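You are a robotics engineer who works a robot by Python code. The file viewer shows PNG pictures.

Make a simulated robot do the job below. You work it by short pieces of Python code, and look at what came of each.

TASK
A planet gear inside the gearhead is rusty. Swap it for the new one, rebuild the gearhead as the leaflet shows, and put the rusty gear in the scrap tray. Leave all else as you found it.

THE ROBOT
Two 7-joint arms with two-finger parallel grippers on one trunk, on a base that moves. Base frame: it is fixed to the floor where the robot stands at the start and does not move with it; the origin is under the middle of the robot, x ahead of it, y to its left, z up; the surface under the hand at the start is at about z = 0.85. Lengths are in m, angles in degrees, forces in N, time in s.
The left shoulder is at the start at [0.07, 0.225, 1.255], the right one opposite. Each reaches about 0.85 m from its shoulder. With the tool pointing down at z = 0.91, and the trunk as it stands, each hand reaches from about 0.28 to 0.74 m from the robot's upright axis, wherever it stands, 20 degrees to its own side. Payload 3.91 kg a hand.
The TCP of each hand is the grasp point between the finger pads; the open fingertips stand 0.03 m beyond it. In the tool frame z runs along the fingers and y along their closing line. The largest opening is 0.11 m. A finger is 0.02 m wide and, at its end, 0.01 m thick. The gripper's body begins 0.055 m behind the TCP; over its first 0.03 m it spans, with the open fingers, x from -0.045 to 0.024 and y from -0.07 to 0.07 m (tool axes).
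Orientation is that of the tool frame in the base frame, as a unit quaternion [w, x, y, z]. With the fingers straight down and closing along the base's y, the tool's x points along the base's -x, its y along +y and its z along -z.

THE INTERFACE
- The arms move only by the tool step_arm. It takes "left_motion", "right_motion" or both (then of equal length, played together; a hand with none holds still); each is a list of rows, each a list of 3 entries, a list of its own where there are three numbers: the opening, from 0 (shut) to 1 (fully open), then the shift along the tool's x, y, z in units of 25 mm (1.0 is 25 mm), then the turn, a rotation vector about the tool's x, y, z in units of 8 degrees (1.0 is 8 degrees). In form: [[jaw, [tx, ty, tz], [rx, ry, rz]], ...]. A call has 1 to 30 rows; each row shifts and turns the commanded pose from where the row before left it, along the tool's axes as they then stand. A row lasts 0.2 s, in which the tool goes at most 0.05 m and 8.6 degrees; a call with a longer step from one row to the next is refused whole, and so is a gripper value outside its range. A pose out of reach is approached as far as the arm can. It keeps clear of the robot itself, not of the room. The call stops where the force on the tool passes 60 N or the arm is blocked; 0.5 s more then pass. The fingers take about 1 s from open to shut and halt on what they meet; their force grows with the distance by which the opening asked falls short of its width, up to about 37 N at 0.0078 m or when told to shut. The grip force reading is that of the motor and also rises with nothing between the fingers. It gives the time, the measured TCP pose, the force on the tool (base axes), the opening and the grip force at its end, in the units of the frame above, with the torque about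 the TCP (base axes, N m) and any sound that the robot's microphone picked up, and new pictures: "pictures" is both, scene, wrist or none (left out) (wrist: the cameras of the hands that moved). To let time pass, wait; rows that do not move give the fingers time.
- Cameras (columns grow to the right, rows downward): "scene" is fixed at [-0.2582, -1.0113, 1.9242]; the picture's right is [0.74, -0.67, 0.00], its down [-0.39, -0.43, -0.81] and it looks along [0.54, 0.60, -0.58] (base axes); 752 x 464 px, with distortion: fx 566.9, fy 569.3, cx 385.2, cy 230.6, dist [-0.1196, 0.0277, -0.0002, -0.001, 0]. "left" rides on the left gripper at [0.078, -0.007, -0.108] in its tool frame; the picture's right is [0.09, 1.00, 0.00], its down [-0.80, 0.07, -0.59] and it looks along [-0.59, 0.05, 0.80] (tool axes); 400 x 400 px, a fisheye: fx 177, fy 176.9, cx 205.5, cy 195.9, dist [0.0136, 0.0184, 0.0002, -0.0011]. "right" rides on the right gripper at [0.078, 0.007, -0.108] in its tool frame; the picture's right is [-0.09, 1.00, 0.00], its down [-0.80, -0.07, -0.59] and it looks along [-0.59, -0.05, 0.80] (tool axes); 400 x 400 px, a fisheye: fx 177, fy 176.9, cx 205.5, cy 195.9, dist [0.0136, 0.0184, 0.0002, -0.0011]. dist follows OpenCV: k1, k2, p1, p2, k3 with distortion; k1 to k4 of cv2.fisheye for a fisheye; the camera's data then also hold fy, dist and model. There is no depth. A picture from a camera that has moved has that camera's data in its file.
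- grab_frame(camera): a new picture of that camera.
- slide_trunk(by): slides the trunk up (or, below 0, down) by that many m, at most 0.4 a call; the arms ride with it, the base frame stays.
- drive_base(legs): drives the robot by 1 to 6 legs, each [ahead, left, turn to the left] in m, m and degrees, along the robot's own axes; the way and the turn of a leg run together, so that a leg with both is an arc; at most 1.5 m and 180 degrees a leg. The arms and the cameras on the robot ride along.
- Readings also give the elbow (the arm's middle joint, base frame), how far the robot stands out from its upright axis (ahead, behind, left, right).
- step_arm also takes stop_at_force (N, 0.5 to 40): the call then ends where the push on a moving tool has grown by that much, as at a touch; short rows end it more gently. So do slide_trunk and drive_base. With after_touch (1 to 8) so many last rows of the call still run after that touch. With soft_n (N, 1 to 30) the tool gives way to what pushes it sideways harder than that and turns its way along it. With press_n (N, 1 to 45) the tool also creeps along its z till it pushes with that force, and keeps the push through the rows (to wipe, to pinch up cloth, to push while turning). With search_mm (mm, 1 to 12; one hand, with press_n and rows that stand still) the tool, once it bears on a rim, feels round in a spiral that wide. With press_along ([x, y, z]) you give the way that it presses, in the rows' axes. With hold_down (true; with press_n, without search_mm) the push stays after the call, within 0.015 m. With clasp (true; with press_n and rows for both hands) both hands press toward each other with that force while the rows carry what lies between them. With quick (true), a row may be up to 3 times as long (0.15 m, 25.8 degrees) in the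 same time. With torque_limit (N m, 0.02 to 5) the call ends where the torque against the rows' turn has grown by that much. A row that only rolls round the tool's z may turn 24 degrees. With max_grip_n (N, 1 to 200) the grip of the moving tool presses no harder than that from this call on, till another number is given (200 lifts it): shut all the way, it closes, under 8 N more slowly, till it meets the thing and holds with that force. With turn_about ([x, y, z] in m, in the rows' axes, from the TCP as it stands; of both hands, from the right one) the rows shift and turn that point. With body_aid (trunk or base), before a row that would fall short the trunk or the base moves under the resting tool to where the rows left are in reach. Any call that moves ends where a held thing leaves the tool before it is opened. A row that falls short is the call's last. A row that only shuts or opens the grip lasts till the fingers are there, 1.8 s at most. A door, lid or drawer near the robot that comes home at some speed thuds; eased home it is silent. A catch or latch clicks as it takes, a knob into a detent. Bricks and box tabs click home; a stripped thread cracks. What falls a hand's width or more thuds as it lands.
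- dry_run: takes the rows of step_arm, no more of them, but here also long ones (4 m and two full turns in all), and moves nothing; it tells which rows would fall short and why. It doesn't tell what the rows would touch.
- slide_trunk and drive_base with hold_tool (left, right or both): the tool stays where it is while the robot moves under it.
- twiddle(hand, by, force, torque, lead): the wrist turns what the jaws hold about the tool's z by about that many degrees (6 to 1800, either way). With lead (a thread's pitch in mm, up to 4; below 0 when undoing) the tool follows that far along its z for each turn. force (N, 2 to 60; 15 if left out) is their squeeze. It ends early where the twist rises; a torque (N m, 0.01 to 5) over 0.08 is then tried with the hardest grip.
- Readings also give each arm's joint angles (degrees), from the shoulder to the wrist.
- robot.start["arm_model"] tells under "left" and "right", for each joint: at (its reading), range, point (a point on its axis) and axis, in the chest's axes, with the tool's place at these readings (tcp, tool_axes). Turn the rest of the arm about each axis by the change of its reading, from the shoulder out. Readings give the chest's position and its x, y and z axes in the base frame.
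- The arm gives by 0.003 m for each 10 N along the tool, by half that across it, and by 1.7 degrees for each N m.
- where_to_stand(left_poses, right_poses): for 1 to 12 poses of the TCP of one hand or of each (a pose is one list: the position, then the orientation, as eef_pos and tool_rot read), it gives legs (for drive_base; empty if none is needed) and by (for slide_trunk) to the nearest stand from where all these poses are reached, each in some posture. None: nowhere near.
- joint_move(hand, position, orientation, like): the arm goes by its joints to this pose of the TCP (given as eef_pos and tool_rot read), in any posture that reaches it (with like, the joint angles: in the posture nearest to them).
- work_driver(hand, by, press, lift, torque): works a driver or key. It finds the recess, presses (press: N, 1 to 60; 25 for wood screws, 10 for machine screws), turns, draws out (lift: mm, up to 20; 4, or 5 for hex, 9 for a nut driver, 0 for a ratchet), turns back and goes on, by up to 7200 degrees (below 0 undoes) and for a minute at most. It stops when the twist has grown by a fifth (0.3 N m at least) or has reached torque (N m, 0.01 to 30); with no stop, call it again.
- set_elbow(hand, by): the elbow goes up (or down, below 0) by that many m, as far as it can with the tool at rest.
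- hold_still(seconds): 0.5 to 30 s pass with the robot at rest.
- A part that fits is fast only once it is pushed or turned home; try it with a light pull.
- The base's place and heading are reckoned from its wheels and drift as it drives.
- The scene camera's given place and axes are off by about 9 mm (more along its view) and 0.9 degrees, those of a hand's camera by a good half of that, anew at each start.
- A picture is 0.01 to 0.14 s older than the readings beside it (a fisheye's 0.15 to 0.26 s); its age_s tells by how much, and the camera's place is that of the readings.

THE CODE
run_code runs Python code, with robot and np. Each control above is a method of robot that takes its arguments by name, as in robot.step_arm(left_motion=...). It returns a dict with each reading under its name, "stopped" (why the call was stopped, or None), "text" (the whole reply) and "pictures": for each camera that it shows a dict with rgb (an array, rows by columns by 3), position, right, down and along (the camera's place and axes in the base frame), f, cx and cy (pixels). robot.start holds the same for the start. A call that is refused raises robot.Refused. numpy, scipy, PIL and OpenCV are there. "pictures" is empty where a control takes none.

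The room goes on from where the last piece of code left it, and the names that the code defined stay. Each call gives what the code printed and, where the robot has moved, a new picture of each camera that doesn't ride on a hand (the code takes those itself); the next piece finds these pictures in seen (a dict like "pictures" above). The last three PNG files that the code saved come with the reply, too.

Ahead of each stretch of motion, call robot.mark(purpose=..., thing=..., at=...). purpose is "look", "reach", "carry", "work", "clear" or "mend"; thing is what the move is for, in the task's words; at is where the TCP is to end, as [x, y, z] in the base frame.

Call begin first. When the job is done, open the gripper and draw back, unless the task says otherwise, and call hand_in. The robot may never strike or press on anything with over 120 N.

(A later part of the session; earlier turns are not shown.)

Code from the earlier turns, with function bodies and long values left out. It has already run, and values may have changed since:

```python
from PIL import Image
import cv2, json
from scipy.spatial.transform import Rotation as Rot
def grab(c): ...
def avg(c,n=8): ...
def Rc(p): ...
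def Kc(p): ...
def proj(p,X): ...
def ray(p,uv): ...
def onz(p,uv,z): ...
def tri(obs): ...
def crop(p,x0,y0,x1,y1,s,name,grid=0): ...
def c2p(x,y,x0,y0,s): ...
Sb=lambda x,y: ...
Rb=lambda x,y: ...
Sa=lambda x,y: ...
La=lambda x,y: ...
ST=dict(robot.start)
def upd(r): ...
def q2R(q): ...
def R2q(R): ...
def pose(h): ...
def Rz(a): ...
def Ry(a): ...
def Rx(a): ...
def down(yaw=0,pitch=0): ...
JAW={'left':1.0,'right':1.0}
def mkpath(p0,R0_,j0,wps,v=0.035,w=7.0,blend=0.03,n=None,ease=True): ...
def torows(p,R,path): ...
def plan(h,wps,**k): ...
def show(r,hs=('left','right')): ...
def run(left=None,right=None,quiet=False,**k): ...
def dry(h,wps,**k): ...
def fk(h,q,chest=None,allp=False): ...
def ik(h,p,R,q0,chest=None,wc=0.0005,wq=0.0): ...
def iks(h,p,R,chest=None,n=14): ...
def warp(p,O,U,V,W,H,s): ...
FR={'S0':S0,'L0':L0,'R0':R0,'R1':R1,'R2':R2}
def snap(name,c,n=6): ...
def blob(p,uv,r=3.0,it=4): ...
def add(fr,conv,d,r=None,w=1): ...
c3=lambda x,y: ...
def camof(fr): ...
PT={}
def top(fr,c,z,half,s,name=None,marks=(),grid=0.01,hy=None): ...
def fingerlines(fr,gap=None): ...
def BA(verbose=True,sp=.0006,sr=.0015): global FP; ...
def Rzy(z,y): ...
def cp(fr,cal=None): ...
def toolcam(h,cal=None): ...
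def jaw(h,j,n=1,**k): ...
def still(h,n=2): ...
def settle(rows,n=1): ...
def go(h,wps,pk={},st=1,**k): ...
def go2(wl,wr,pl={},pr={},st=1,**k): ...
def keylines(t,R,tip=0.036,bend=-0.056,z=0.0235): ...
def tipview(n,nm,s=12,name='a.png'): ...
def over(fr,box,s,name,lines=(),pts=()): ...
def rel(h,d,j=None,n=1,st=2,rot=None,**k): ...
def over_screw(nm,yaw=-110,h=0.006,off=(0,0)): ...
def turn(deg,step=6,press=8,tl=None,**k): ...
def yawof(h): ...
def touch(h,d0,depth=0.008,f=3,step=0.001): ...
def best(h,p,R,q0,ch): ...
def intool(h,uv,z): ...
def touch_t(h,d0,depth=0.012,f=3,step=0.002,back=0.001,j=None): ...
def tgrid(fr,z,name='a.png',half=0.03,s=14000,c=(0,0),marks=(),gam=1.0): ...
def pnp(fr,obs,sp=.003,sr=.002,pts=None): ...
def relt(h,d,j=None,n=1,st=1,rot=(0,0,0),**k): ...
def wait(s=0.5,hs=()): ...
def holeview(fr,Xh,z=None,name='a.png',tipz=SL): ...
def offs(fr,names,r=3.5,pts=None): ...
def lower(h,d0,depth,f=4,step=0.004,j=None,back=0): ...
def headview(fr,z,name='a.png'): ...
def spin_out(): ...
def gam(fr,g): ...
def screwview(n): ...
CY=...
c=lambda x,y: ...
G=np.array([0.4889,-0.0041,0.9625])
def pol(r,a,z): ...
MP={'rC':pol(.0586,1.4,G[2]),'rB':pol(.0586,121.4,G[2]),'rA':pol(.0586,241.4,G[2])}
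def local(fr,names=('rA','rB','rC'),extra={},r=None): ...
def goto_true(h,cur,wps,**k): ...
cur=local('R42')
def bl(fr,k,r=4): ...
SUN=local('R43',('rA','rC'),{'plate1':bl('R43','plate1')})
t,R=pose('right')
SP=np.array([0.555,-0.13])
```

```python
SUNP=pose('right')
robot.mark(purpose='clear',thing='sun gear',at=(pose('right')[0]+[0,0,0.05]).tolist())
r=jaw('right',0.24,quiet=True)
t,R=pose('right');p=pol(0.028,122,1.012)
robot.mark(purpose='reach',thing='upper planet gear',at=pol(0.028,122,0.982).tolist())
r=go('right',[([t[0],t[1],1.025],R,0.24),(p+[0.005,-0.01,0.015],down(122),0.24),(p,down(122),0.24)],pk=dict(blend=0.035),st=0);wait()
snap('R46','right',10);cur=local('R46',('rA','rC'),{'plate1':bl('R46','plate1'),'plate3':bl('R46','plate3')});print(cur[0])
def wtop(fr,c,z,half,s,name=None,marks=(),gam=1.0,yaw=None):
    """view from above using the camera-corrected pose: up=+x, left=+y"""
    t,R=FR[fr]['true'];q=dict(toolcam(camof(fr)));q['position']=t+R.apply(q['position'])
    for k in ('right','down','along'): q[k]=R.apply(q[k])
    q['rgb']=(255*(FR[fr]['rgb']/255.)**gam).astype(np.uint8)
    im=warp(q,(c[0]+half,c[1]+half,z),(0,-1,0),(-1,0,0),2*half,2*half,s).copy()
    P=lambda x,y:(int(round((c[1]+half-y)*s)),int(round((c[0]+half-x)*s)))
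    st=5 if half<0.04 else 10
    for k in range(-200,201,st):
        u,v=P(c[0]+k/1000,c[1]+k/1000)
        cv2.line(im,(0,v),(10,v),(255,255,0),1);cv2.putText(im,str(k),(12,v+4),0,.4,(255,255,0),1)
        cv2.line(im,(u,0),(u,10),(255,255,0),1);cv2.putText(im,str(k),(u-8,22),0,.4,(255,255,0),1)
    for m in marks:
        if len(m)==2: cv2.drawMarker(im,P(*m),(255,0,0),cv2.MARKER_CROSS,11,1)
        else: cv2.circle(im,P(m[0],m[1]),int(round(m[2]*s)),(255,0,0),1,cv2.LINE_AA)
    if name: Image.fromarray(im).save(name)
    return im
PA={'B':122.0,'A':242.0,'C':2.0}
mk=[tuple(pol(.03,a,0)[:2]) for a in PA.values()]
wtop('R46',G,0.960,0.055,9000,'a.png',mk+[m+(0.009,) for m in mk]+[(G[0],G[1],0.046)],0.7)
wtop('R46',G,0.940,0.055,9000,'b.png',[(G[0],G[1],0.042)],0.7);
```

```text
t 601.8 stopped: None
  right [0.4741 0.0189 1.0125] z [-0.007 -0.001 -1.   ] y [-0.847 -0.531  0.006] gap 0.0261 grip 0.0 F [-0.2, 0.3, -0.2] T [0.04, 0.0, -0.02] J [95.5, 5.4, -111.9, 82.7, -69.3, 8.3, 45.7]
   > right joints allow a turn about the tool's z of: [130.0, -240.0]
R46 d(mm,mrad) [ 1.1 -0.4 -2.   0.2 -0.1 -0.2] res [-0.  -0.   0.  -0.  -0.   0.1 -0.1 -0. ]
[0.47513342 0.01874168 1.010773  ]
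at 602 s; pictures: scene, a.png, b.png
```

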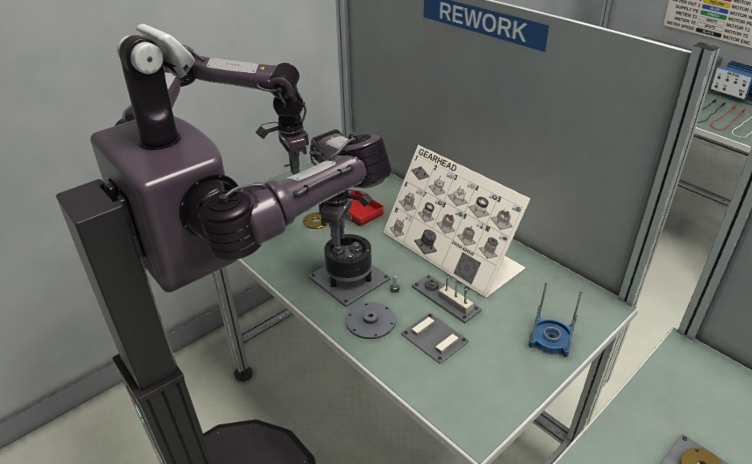

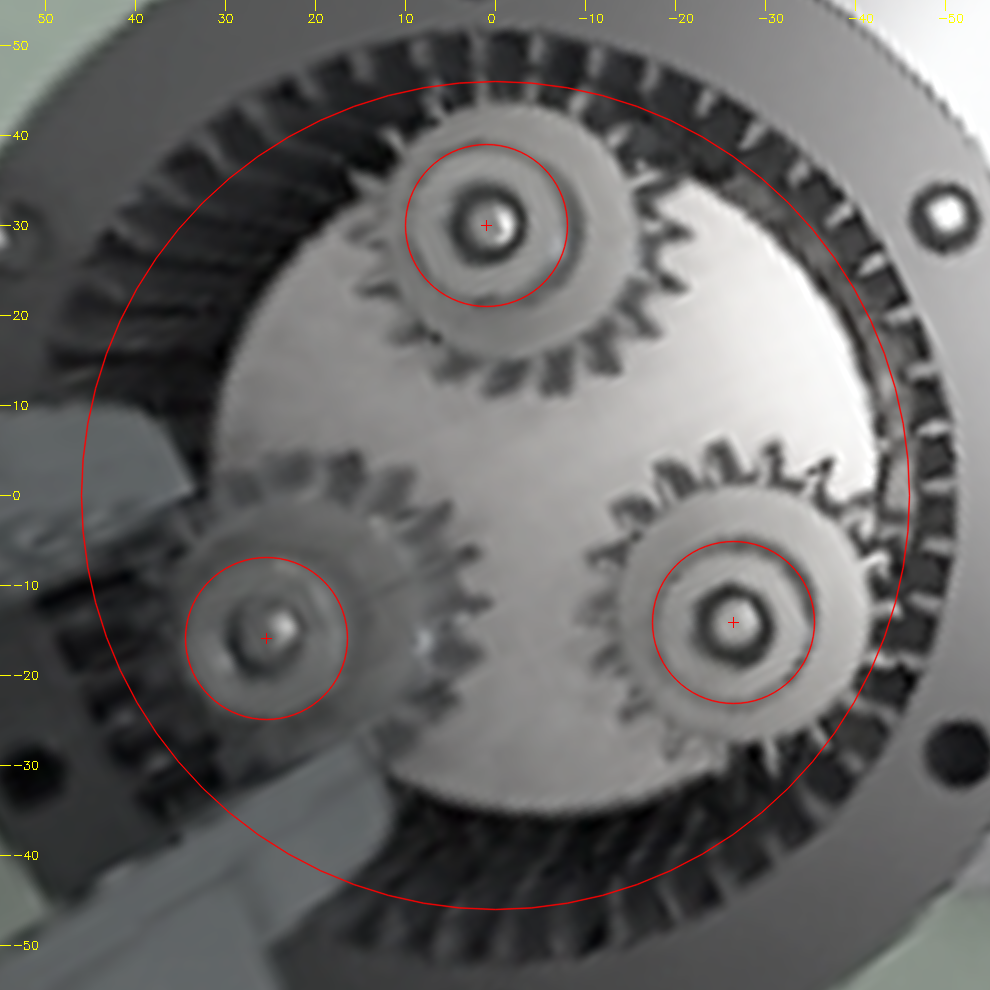

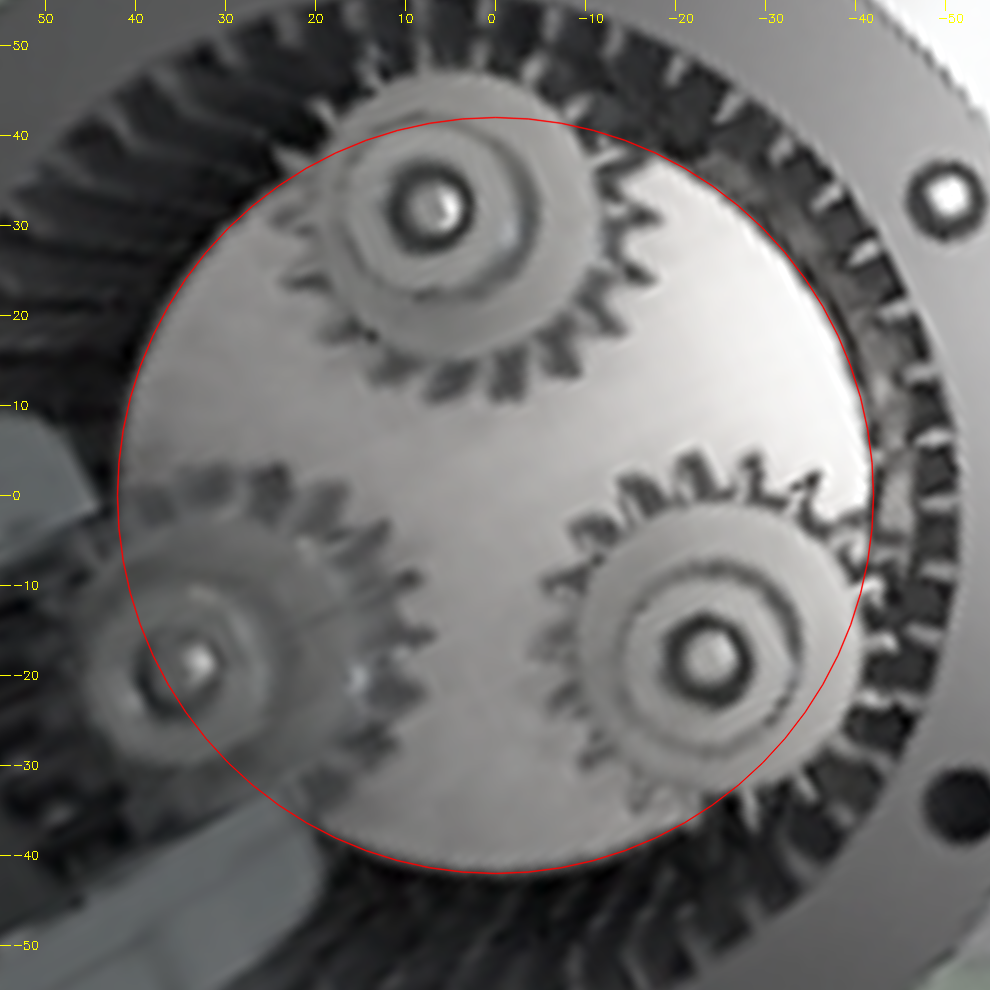

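```python
PA={'B':121.7,'A':241.7,'C':1.7}
PICK={};PLACE={}
def pick_planet(k,cur,yaw,n,z=0.9825,rr=0.0285,names=('rA','rC'),extra=()):
    p=pol(rr,PA[k],z)
    r=goto_true('right',cur,[(p+[0,0,0.016],down(yaw),0.225),(p,down(yaw),0.225)],pk=dict(v=0.012,blend=0.005),quiet=True)
    print('F',r['right_ft_force'])
    r=jaw('right',0,max_grip_n=25);wait()
    fr='R%d'%n;snap(fr,'right',10);PICK[k]=local(fr,names,{e:bl(fr,e) for e in extra});print(PICK[k][0],p)
    return r
def lift(h,d,f=12,step=0.005,st=1):
    t,R=pose(h);n=int(np.ceil(d/step))
    return run(**{h:[[JAW[h],(R.inv().apply([0,0,d/n])/0.025).tolist(),[0,0,0]]]*n+still(h,st)},stop_at_force=f)
r=pick_planet('B',cur,122,47,extra=('plate1','plate3'))
SPOT={'A':np.array([0.522,-0.185]),'B':np.array([0.522,-0.237]),'C':np.array([0.568,-0.211])}
robot.mark(purpose='carry',thing='upper planet gear',at=[0.522,-0.237,0.893])
r=lift('right',0.025)
snap('R48','right');
Image.fromarray(np.hstack([over(gam('R47',.7),(150,120,250,230),7,None),over(gam('R48',.7),(150,120,250,230),7,None)])).save('a.png')
```

```text
F [1.2, 0.9, 0.0]
t 604.7 stopped: None
  right [0.4735 0.0198 0.983 ] z [ 0.003  0.001 -1.   ] y [-0.846 -0.534 -0.003] gap 0.0161 grip 22.1 F [-0.2, -0.4, 2.0] T [-0.01, 0.07, 0.01] J [93.4, 3.9, -114.7, 81.0, -66.3, 6.7, 45.7]
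   > left_mean force: [0.13, -0.1, -0.13]
   > right_mean force: [-0.11, -0.4, 0.22]
   > right joints allow a turn about the tool's z of: [130.0, -240.0]
R47 d(mm,mrad) [ 0.7  0.2 -0.3 -0.3  0.2 -0.5] res [-0.1  0.1  0.  -0.1  0.1  0.1 -0.  -0.1]
[0.47418515 0.02004174 0.98265388] [0.47392406 0.02014812 0.9825    ]
t 606.7 stopped: None
  right [0.4723 0.0206 1.0093] z [ 0.003 -0.004 -1.   ] y [-0.847 -0.531 -0.   ] gap 0.0161 grip 22.0 F [-0.3, 0.2, -1.0] T [0.0, 0.01, -0.04] J [95.8, 4.9, -112.6, 83.1, -68.7, 8.0, 46.5]
   > right joints allow a turn about the tool's z of: [130.0, -240.0]
at 607 s; pictures: scene, a.png
```

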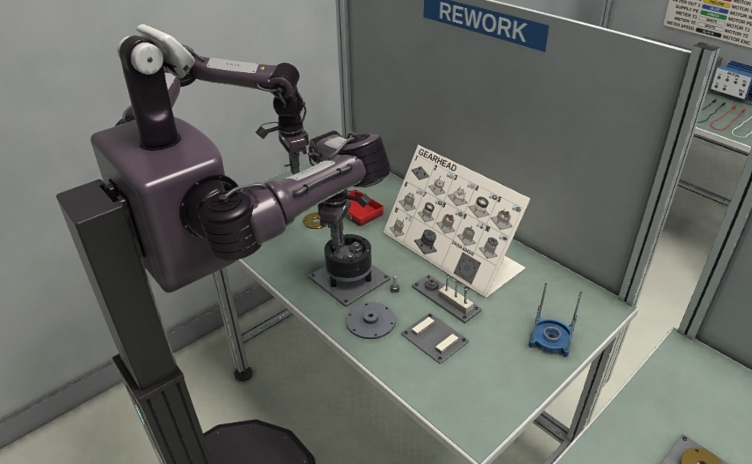

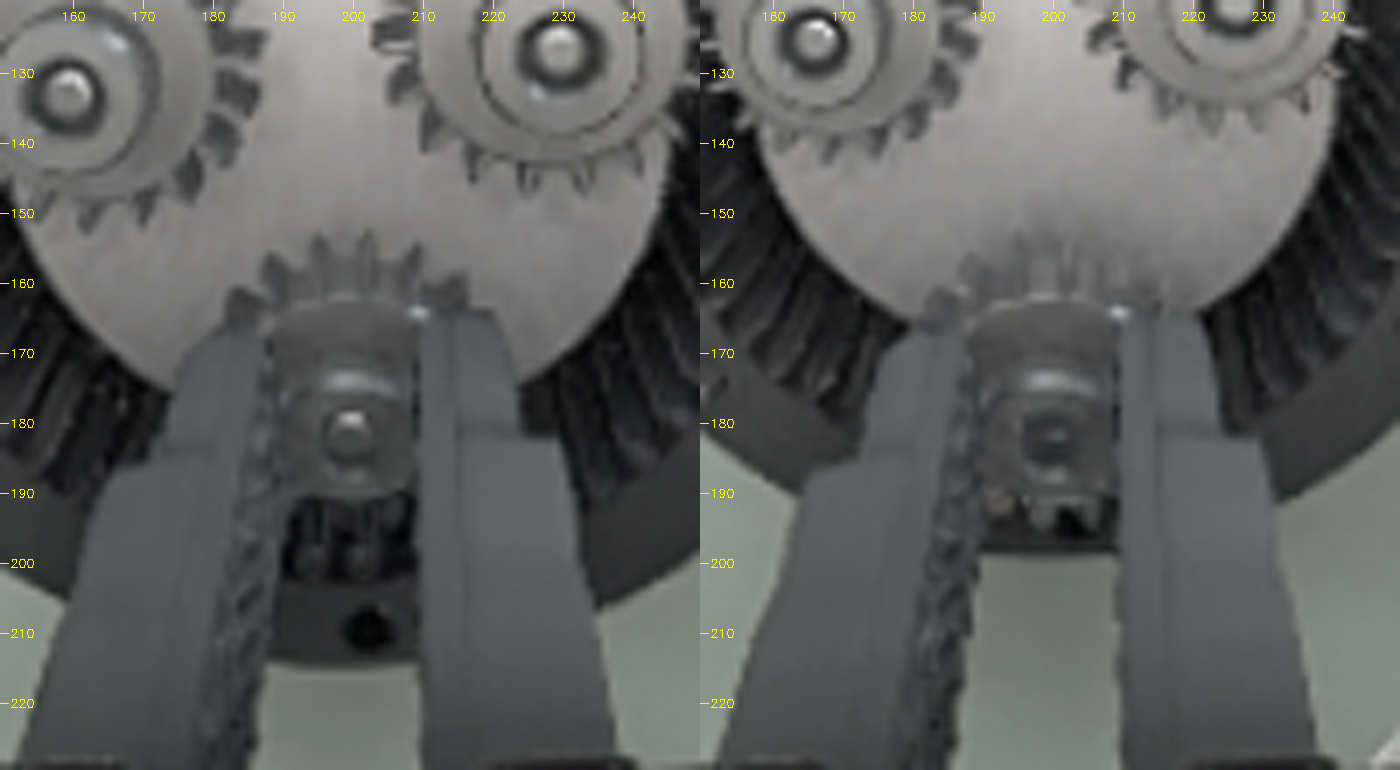

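```python
def park_part(k,spot,yaw,zdown=0.8926,j=0.25,zt=1.035,thing='upper planet gear'):
    t,R=pose('right')
    r=go('right',[([t[0],t[1],zt],R,0),([spot[0],spot[1],zt-0.005],down(yaw),0),([spot[0],spot[1],zdown+0.011],down(yaw),0)],pk=dict(blend=0.03),st=0,quiet=True)
    r=lower('right',[0,0,0.002],0.02,f=3,step=0.003)
    z=pose('right')[0][2]
    if not r['stopped'] or abs(z-zdown)>0.004: print('unexpected',z);return False
    PLACE[k]=pose('right');snap('Rp'+k,'right')
    robot.mark(purpose='clear',thing=thing,at=(pose('right')[0]+[0,0,0.05]).tolist())
    jaw('right',j,quiet=True);return True
def to_planet(k,yaw,zg=0.9825,z=1.012,thing='upper planet gear',j=0.24):
    t,R=pose('right');p=pol(0.0285,PA[k],z)
    robot.mark(purpose='reach',thing=thing,at=pol(0.0285,PA[k],zg).tolist())
    r=go('right',[([t[0],t[1],1.025],R*Rot.from_rotvec((R.inv()*down(yaw)).as_rotvec()*0.4),j),(p+[0,-0.01,0.015],down(yaw),j),(p,down(yaw),j)],pk=dict(blend=0.035),st=0);wait()
if park_part('B',SPOT['B'],122):
    to_planet('A',241.7)
    snap('R49','right',10);over(gam('R49',.7),(100,50,300,230),5,'a.png',pts=[MP[k] for k in MP]+[PT[k] for k in ('plate1','plate2','plate3','plate4')])
    cur=local('R49',('rB','rC'));print(cur[0])
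    wtop('R49',G,0.960,0.055,9000,'b.png',[tuple(pol(.03,a,0)[:2])+(0.009,) for a in PA.values()],0.7)
```

```text
t 611.4 stopped: stopped in row 5 (right hand): the force on the tool changed by as much as was asked; the commanded pose now lies on the row's line, as far along as the tool got
  right [ 0.5237 -0.2393  0.8917] z [-0.006  0.001 -1.   ] y [-0.846 -0.534  0.005] gap 0.0161 grip 21.6 F [-0.6, -0.6, -0.4] T [-0.03, -0.02, 0.01] J [88.5, 32.7, -127.1, 77.5, -52.4, 6.6, 15.2]
   > right joints allow a turn about the tool's z of: [180.0, -200.0]
   > stopped in row 5 (right hand): the force on the tool changed by as much as was asked; the commanded pose now lies on the row's line, as far along as the tool got
t 617.7 stopped: None
  right [ 0.4756 -0.0294  1.0121] z [ 0.002 -0.003 -1.   ] y [ 0.877 -0.48   0.003] gap 0.0276 grip 0.0 F [1.1, 0.0, -0.1] T [0.02, 0.0, -0.01] J [105.4, 9.8, -123.9, 91.8, -58.4, 13.8, -69.9]
   > right joints allow a turn about the tool's z of: [250.0, -110.0]
R49 d(mm,mrad) [ 0.8 -0.2 -1.7 -0.  -0.  -0.1] res [ 0. -0. -0.  0.]
[ 0.4763255  -0.02973822  1.01041292]
at 618 s; pictures: scene, a.png, b.png
```

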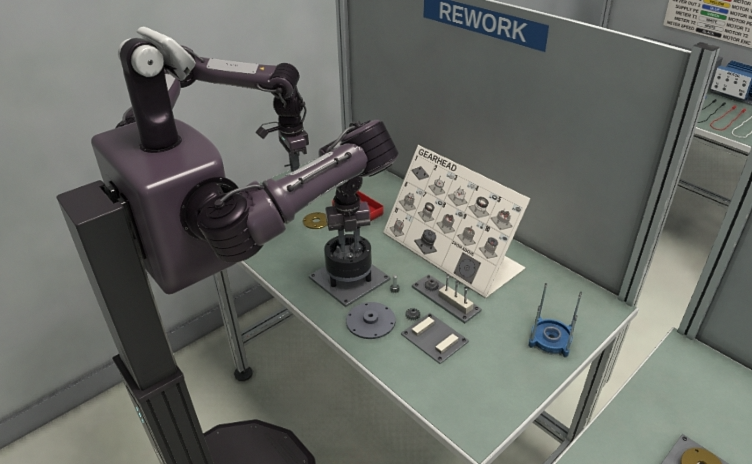

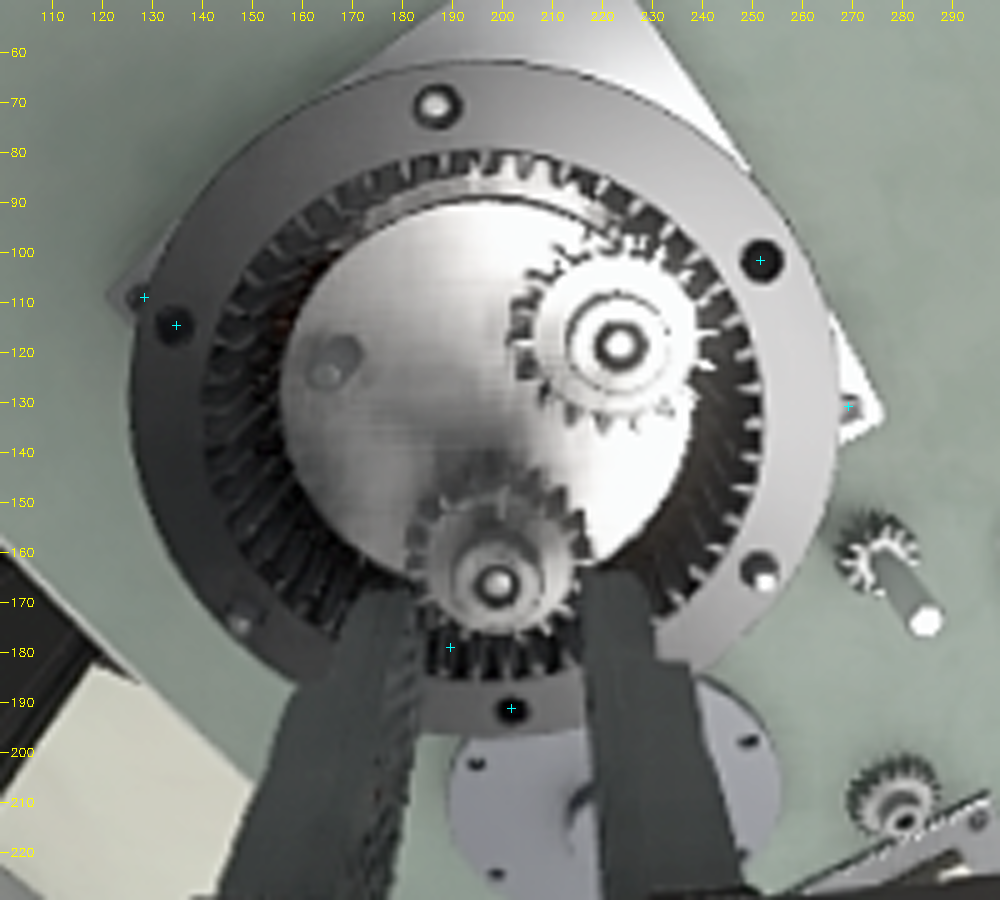

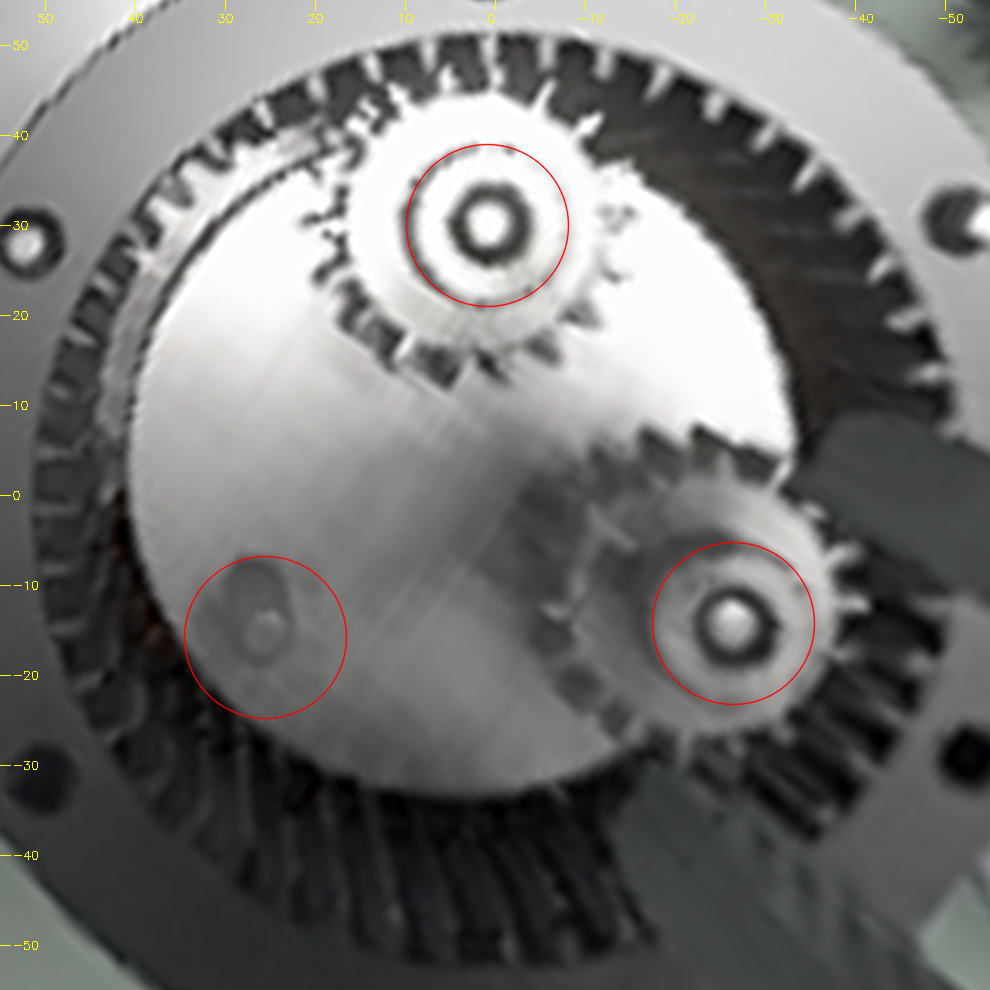

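```python
r=pick_planet('A',cur,241.7,50,names=('rB','rC'))
assert 0.014<ST['right_finger_gap']<0.019
robot.mark(purpose='carry',thing='upper planet gear',at=[0.522,-0.185,0.893])
r=lift('right',0.022,st=0)
assert not r['stopped']
if park_part('A',SPOT['A'],241.7):
    to_planet('C',181.7)
    snap('R51','right',10);over(gam('R51',.7),(100,50,300,230),5,'a.png',pts=[MP[k] for k in MP]+[PT[k] for k in ('plate1','plate2','plate3','plate4')])
    cur=local('R51',('rC',),{e:bl('R51',e) for e in ('plate3','plate4')});print(cur[0])
    wtop('R51',G,0.960,0.055,9000,'b.png',[tuple(pol(.03,a,0)[:2])+(0.009,) for a in PA.values()],0.7)
```

```text
F [0.9, 0.2, 0.4]
t 621.4 stopped: None
  right [ 0.4747 -0.0292  0.9841] z [ 0.  0. -1.] y [ 0.883 -0.469  0.   ] gap 0.0174 grip 21.3 F [-1.0, -0.9, -0.4] T [-0.03, 0.11, 0.01] J [102.0, 8.8, -125.4, 89.9, -56.3, 11.6, -71.1]
   > left_mean force: [-0.3, -0.04, -0.31]
   > right_mean force: [-0.23, -0.07, 0.01]
   > right joints allow a turn about the tool's z of: [260.0, -110.0]
R50 d(mm,mrad) [ 0.3  0.1 -1.3 -0.  -0.1 -0.4] res [-0.  -0.1 -0.   0.1]
[ 0.47501457 -0.02903632  0.98266195] [ 0.47538849 -0.0291936   0.9825    ]
t 623.3 stopped: None
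  right [ 0.4751 -0.0284  1.006 ] z [ 0.002  0.001 -1.   ] y [ 0.883 -0.469  0.001] gap 0.0174 grip 21.9 F [-0.1, -0.9, -1.7] T [-0.04, -0.02, -0.01] J [104.5, 9.7, -124.0, 91.6, -58.0, 13.1, -70.6]
   > right joints allow a turn about the tool's z of: [250.0, -110.0]
t 627.6 stopped: stopped in row 6 (right hand): the force on the tool changed by as much as was asked; the commanded pose now lies on the row's line, as far along as the tool got
  right [ 0.5225 -0.1855  0.8923] z [ 0.001  0.003 -1.   ] y [ 0.879 -0.477 -0.001] gap 0.0174 grip 21.7 F [0.4, -1.0, -1.0] T [0.0, -0.01, 0.0] J [88.4, 26.1, -127.3, 77.7, -52.0, 6.0, -97.4]
   > right joints allow a turn about the tool's z of: [290.0, -80.0]
   > stopped in row 6 (right hand): the force on the tool changed by as much as was asked; the commanded pose now lies on the row's line, as far along as the tool got
t 631.1 stopped: None
  right [ 0.5156 -0.0039  1.0116] z [ 0.  0. -1.] y [ 0.032 -0.999  0.   ] gap 0.0272 grip 0.1 F [0.2, -0.8, 0.5] T [0.01, 0.02, -0.03] J [96.8, 6.0, -113.6, 75.8, -69.1, 11.9, -21.1]
   > right joints allow a turn about the tool's z of: [200.0, -170.0]
R51 d(mm,mrad) [ 0.4 -1.1  0.1  0.4  0.1 -0.5] res [ 0.1 -0.  -0.1  0.2 -0.1 -0.1]
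[ 0.51667217 -0.00291004  1.01180246]
at 632 s; pictures: scene, a.png, b.png
```

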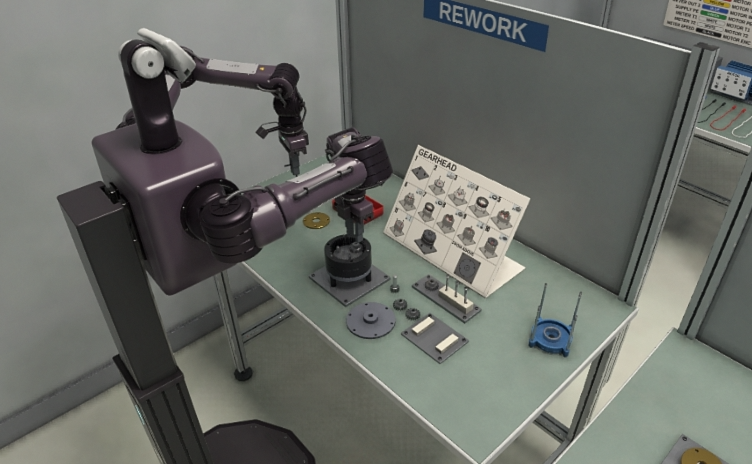

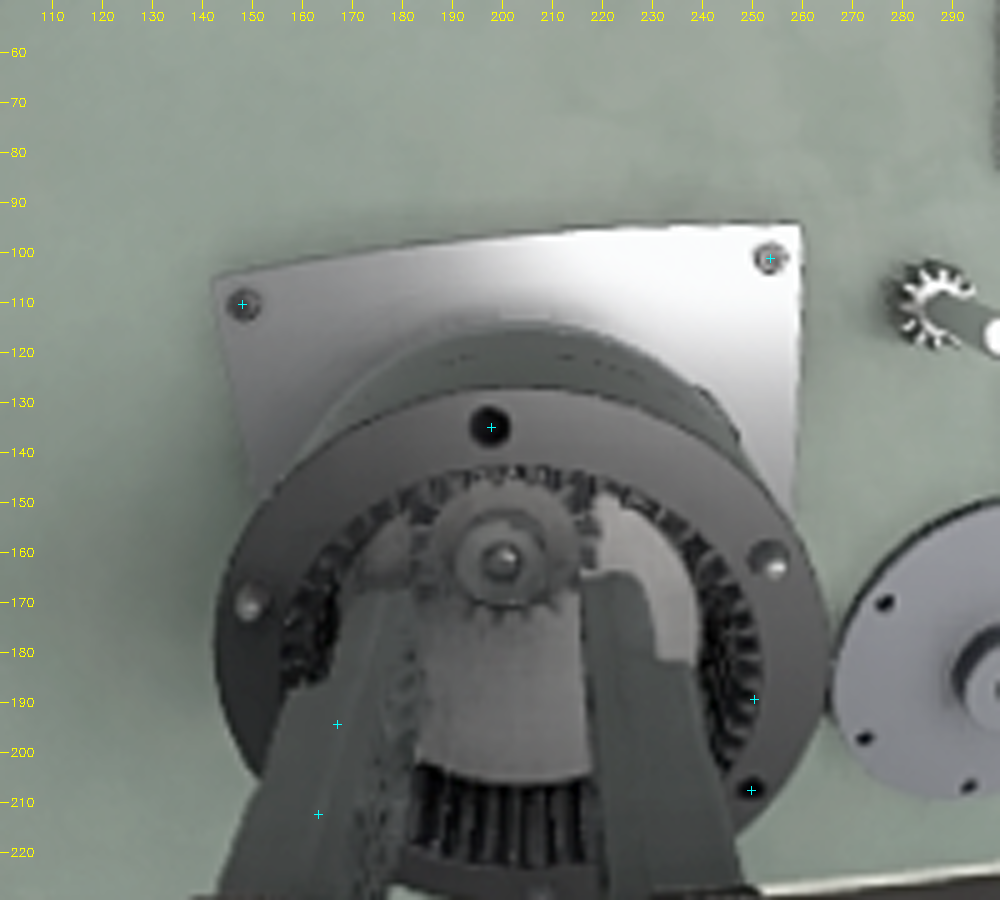

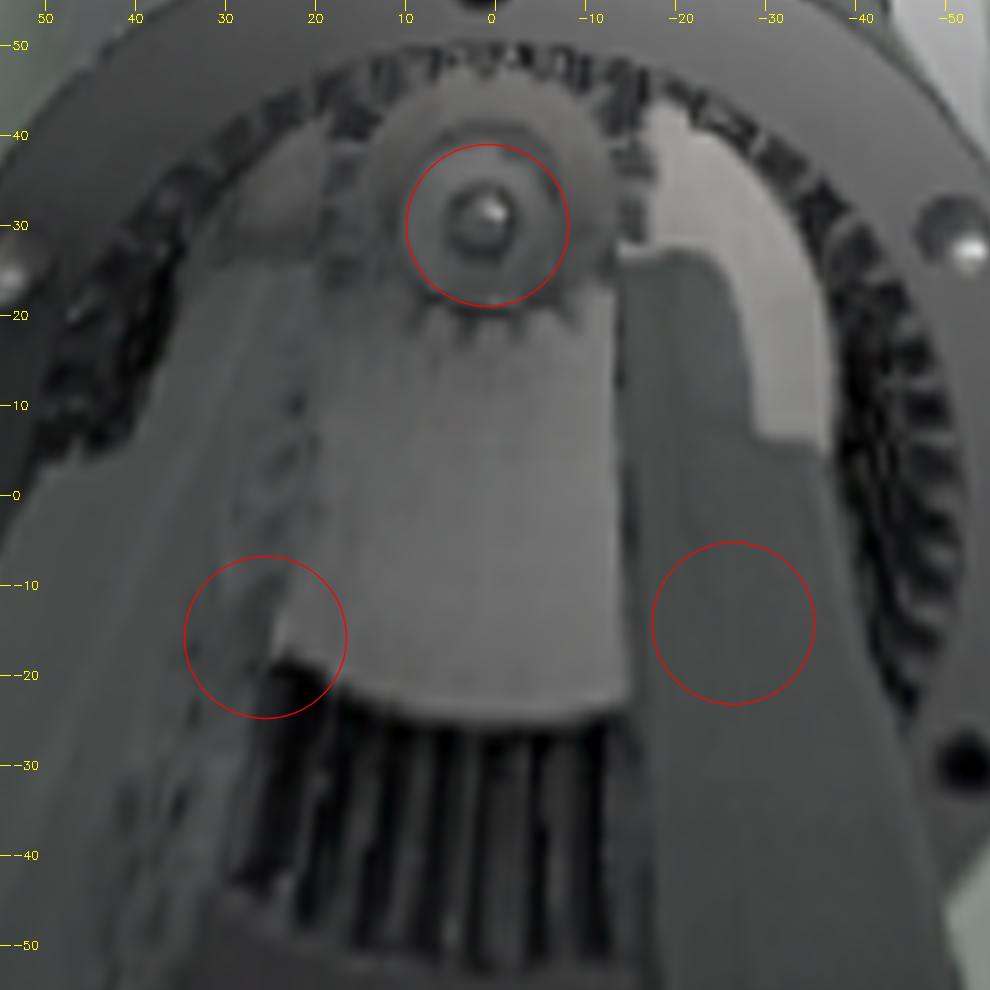

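```python
r=pick_planet('C',cur,181.7,52,names=('rC',),extra=('plate3','plate4'))
assert 0.014<ST['right_finger_gap']<0.019
robot.mark(purpose='carry',thing='upper planet gear',at=[0.568,-0.211,0.893])
r=lift('right',0.022,st=0)
assert not r['stopped']
if park_part('C',SPOT['C'],181.7):
    to_planet('B',121.7,zg=0.97,z=1.005,thing='upper carrier',j=0.2)
    snap('R53','right',10)
    cur=local('R53',('rA','rC'),{e:bl('R53',e) for e in ('plate1','plate3')});print(cur[0])
    wtop('R53',G,0.959,0.055,9000,'a.png',[tuple(pol(.03,a,0)[:2])+(0.004,) for a in PA.values()],0.7)
    wtop('R53',G,0.940,0.055,9000,'b.png',[tuple(pol(.03,a,0)[:2])+(0.004,) for a in PA.values()]+[(G[0],G[1],0.042)],0.7)
```

```text
F [-0.8, 0.7, 2.6]
t 634.3 stopped: None
  right [ 0.5174 -0.0032  0.9838] z [-0.004  0.002 -1.   ] y [ 0.026 -1.    -0.002] gap 0.017 grip 22.4 F [-0.4, 0.1, 2.8] T [0.02, -0.03, 0.0] J [92.7, 4.5, -115.7, 72.1, -66.2, 10.1, -22.3]
   > left_mean force: [0.0, 0.02, -0.22]
   > right_mean force: [0.0, 0.52, 2.55]
   > right joints allow a turn about the tool's z of: [200.0, -170.0]
R52 d(mm,mrad) [ 1.  -0.  -1.  -0.1  0.  -0.5] res [ 0.  -0.  -0.   0.1 -0.  -0.1]
[ 0.5184065  -0.00324268  0.98279018] [ 0.51738746 -0.00325451  0.9825    ]
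t 636.5 stopped: None
  right [ 0.5175 -0.0035  1.0051] z [-0.006 -0.    -1.   ] y [ 0.026 -1.    -0.   ] gap 0.0168 grip 21.8 F [-0.7, 0.3, -0.9] T [-0.02, 0.01, -0.02] J [94.9, 5.3, -114.3, 73.9, -68.2, 11.1, -21.7]
   > right joints allow a turn about the tool's z of: [200.0, -170.0]
t 641.0 stopped: stopped in row 6 (right hand): the force on the tool changed by as much as was asked; the commanded pose now lies on the row's line, as far along as the tool got
  right [ 0.569  -0.2123  0.8919] z [ 0.004  0.    -1.   ] y [ 0.034 -0.999  0.   ] gap 0.0168 grip 21.7 F [0.0, 0.0, -0.8] T [0.0, 0.04, 0.0] J [85.1, 23.3, -124.6, 63.1, -54.5, 11.1, -47.0]
   > right joints allow a turn about the tool's z of: [250.0, -140.0]
   > stopped in row 6 (right hand): the force on the tool changed by as much as was asked; the commanded pose now lies on the row's line, as far along as the tool got
t 645.9 stopped: None
  right [0.475  0.0223 1.0057] z [ 0.002 -0.001 -1.   ] y [-0.851 -0.525 -0.001] gap 0.023 grip 0.0 F [0.2, -0.5, -0.3] T [0.01, 0.0, -0.04] J [95.2, 5.0, -111.3, 82.4, -69.9, 7.5, 46.2]
   > right joints allow a turn about the tool's z of: [130.0, -240.0]
R53 d(mm,mrad) [ 0.4 -0.9  0.1 -0.2 -0.4  0.1] res [-0.   0.1  0.1 -0.   0.  -0.1 -0.1 -0. ]
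[0.47515733 0.02127891 1.0059045 ]
at 646 s; pictures: scene, a.png, b.png
```

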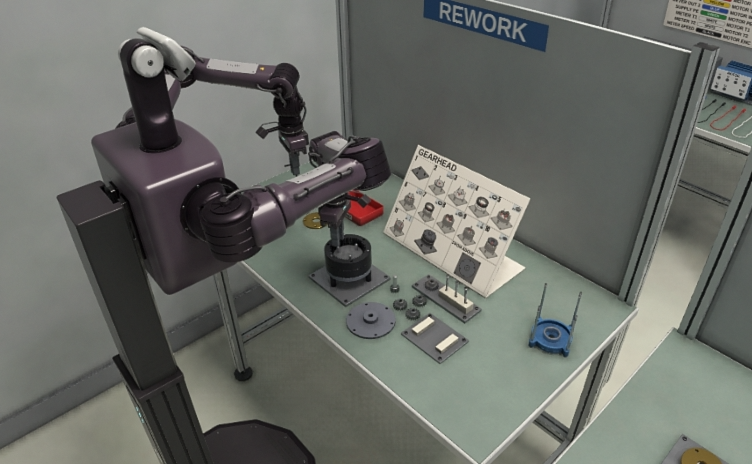

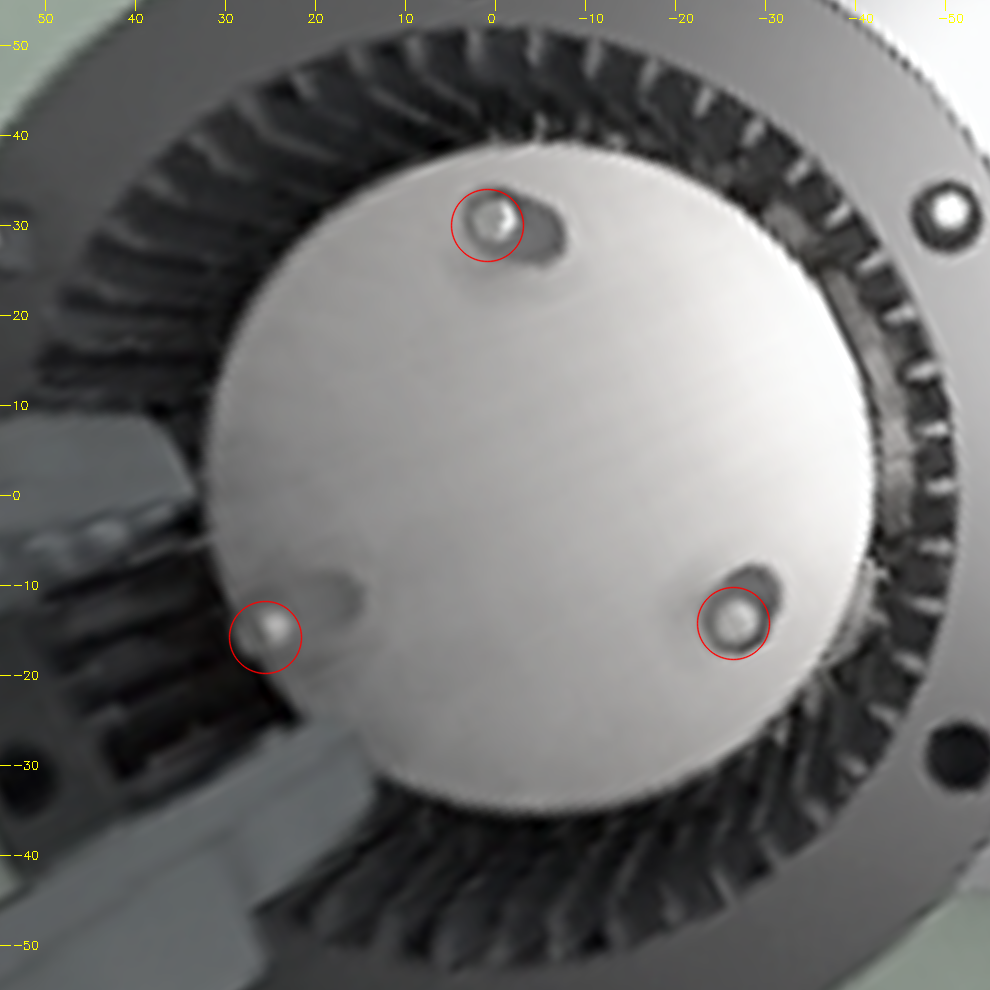

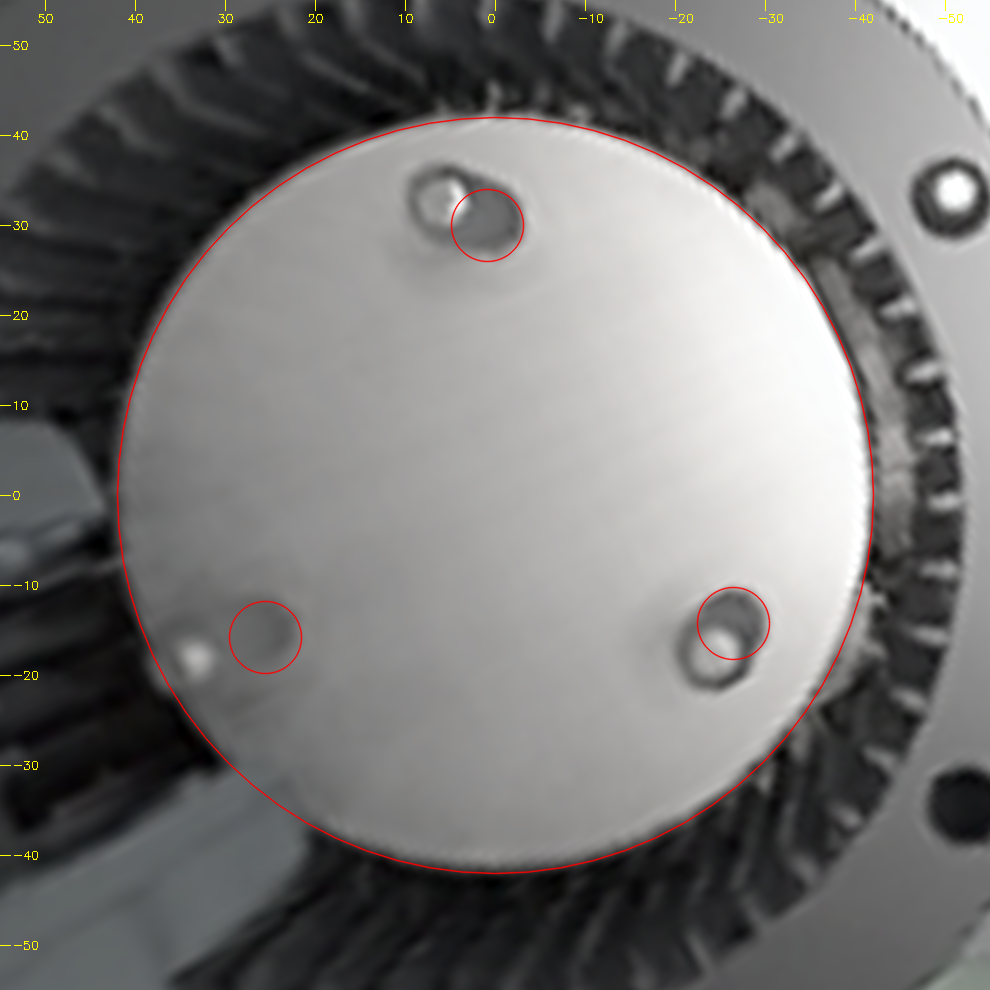

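```python
p=pol(0.0297,121.4,0.977)
r=goto_true('right',cur,[(p+[0,0,0.016],down(121.4),0.13),(p,down(121.4),0.12)],pk=dict(v=0.012,blend=0.005),quiet=True);print(r['right_ft_force'])
r=lower('right',[0,0,0.002],0.009,f=2.0,step=0.0015)
r=jaw('right',0,max_grip_n=200);wait(hs=['right'])
snap('R54','right',10);CARR=local('R54',('rA','rC'),{e:bl('R54',e) for e in ('plate1','plate3')});print(CARR[0],yawof('right'))
tgrid('R54',0.030,'a.png',half=0.05,s=9000,c=(0.03,0),marks=[(0.03,0,0.042),(0.045,0.026,0.004),(0.045,-0.026,0.004)],gam=.8);
```

```text
[-0.3, 0.2, -0.6]
t 649.3 stopped: stopped in row 6 (right hand): the force on the tool changed by as much as was asked; the commanded pose now lies on the row's line, as far along as the tool got
  right [0.4733 0.0201 0.9714] z [-0.    -0.004 -1.   ] y [-0.856 -0.518  0.003] gap 0.0137 grip 0.0 F [-1.0, 0.3, -0.1] T [-0.02, -0.02, -0.01] J [91.3, 3.9, -113.3, 79.7, -67.4, 5.1, 45.4]
   > right joints allow a turn about the tool's z of: [130.0, -240.0]
   > stopped in row 6 (right hand): the force on the tool changed by as much as was asked; the commanded pose now lies on the row's line, as far along as the tool got
t 650.1 stopped: None
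  right [0.4736 0.0207 0.9721] z [-0.003 -0.005 -1.   ] y [-0.856 -0.518  0.005] gap 0.0074 grip 37.0 F [-0.1, -0.2, 0.1] T [0.0, -0.04, 0.04] J [91.3, 3.7, -113.4, 79.5, -67.4, 5.2, 45.3]
   > left_mean force: [0.22, 0.07, -0.2]
   > right_mean force: [-0.09, 0.11, -0.03]
   > right joints allow a turn about the tool's z of: [130.0, -240.0]
t 650.6 stopped: None
  right [0.4736 0.0207 0.9721] z [-0.003 -0.005 -1.   ] y [-0.856 -0.518  0.005] gap 0.0074 grip 37.3 F [-0.4, 0.2, -0.7] T [0.01, 0.01, -0.01] J [91.3, 3.8, -113.4, 79.5, -67.4, 5.2, 45.3]
   > left_mean force: [0.13, -0.19, -0.08]
   > right_mean force: [0.58, 0.02, 0.11]
R54 d(mm,mrad) [ 1.   0.6 -1.4 -0.3 -0.9  0.3] res [-0.   0.   0.2  0.  -0.   0.1 -0.3 -0.2]
[0.47455809 0.02128215 0.97072026] 121.2
at 651 s; pictures: scene, a.png
```

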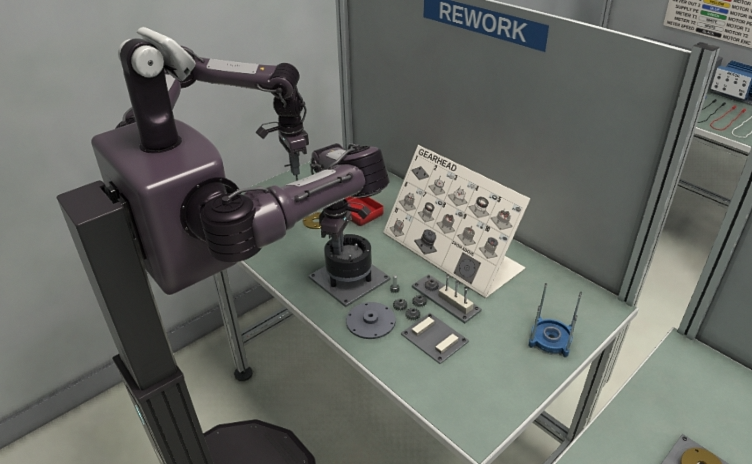

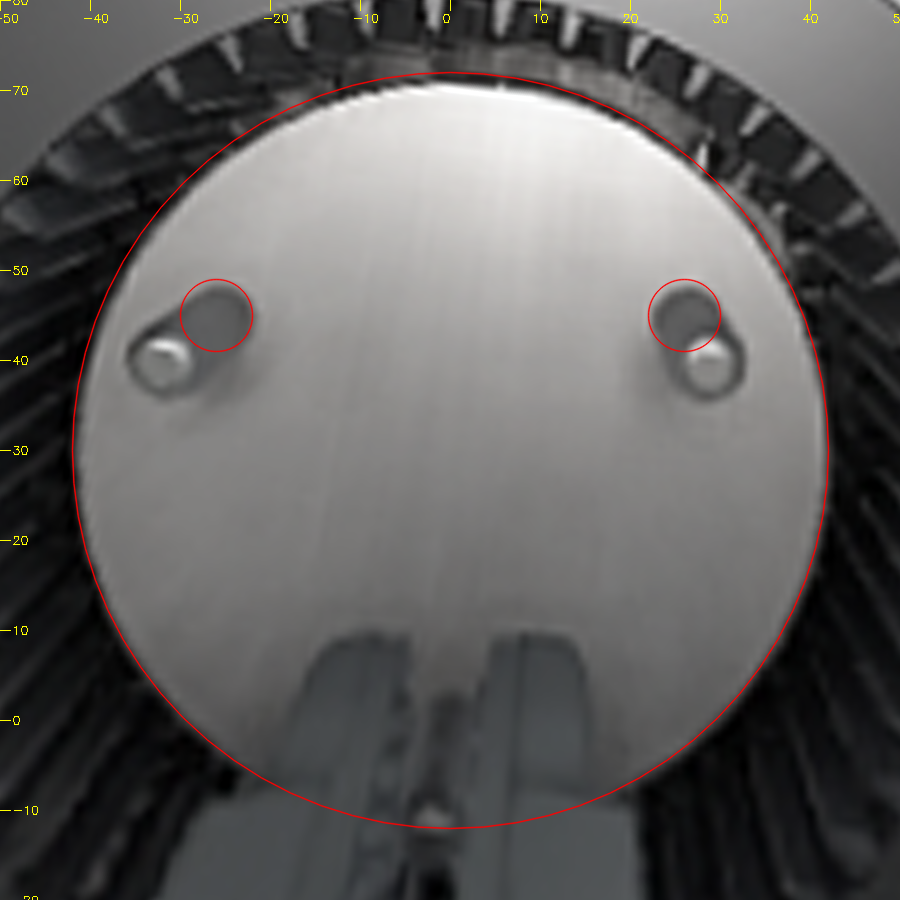

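```python
CP2=np.array([0.385,-0.31])
robot.mark(purpose='carry',thing='upper carrier',at=[0.369,-0.285,0.91])
r=lift('right',0.07,f=12,st=2)
snap('R55','right',10);snap('L55','left');snap('S55','scene')
tgrid('R55',0.030,'a.png',half=0.05,s=9000,c=(0.03,0),marks=[(0.03,0,0.042),(0.045,0.026,0.004),(0.045,-0.026,0.004)],gam=.8);
Image.fromarray(np.hstack([over(gam('L55',.7),(15,110,125,200),8,None),over(gam('S55',.6),(310,200,385,290),8,None)])).save('b.png')
```

```text
t 654.2 stopped: None
  right [0.4731 0.0212 1.0411] z [-0.004  0.005 -1.   ] y [-0.854 -0.52   0.001] gap 0.0073 grip 37.2 F [-0.2, 0.9, -2.9] T [0.11, 0.06, -0.04] J [100.9, 5.8, -111.2, 85.7, -70.4, 12.3, 48.7]
   > left_mean force: [-0.01, -0.56, -0.81]
   > right_mean force: [-0.01, -0.45, -3.55]
   > right joints allow a turn about the tool's z of: [130.0, -240.0]
at 654 s; pictures: scene, a.png, b.png
```

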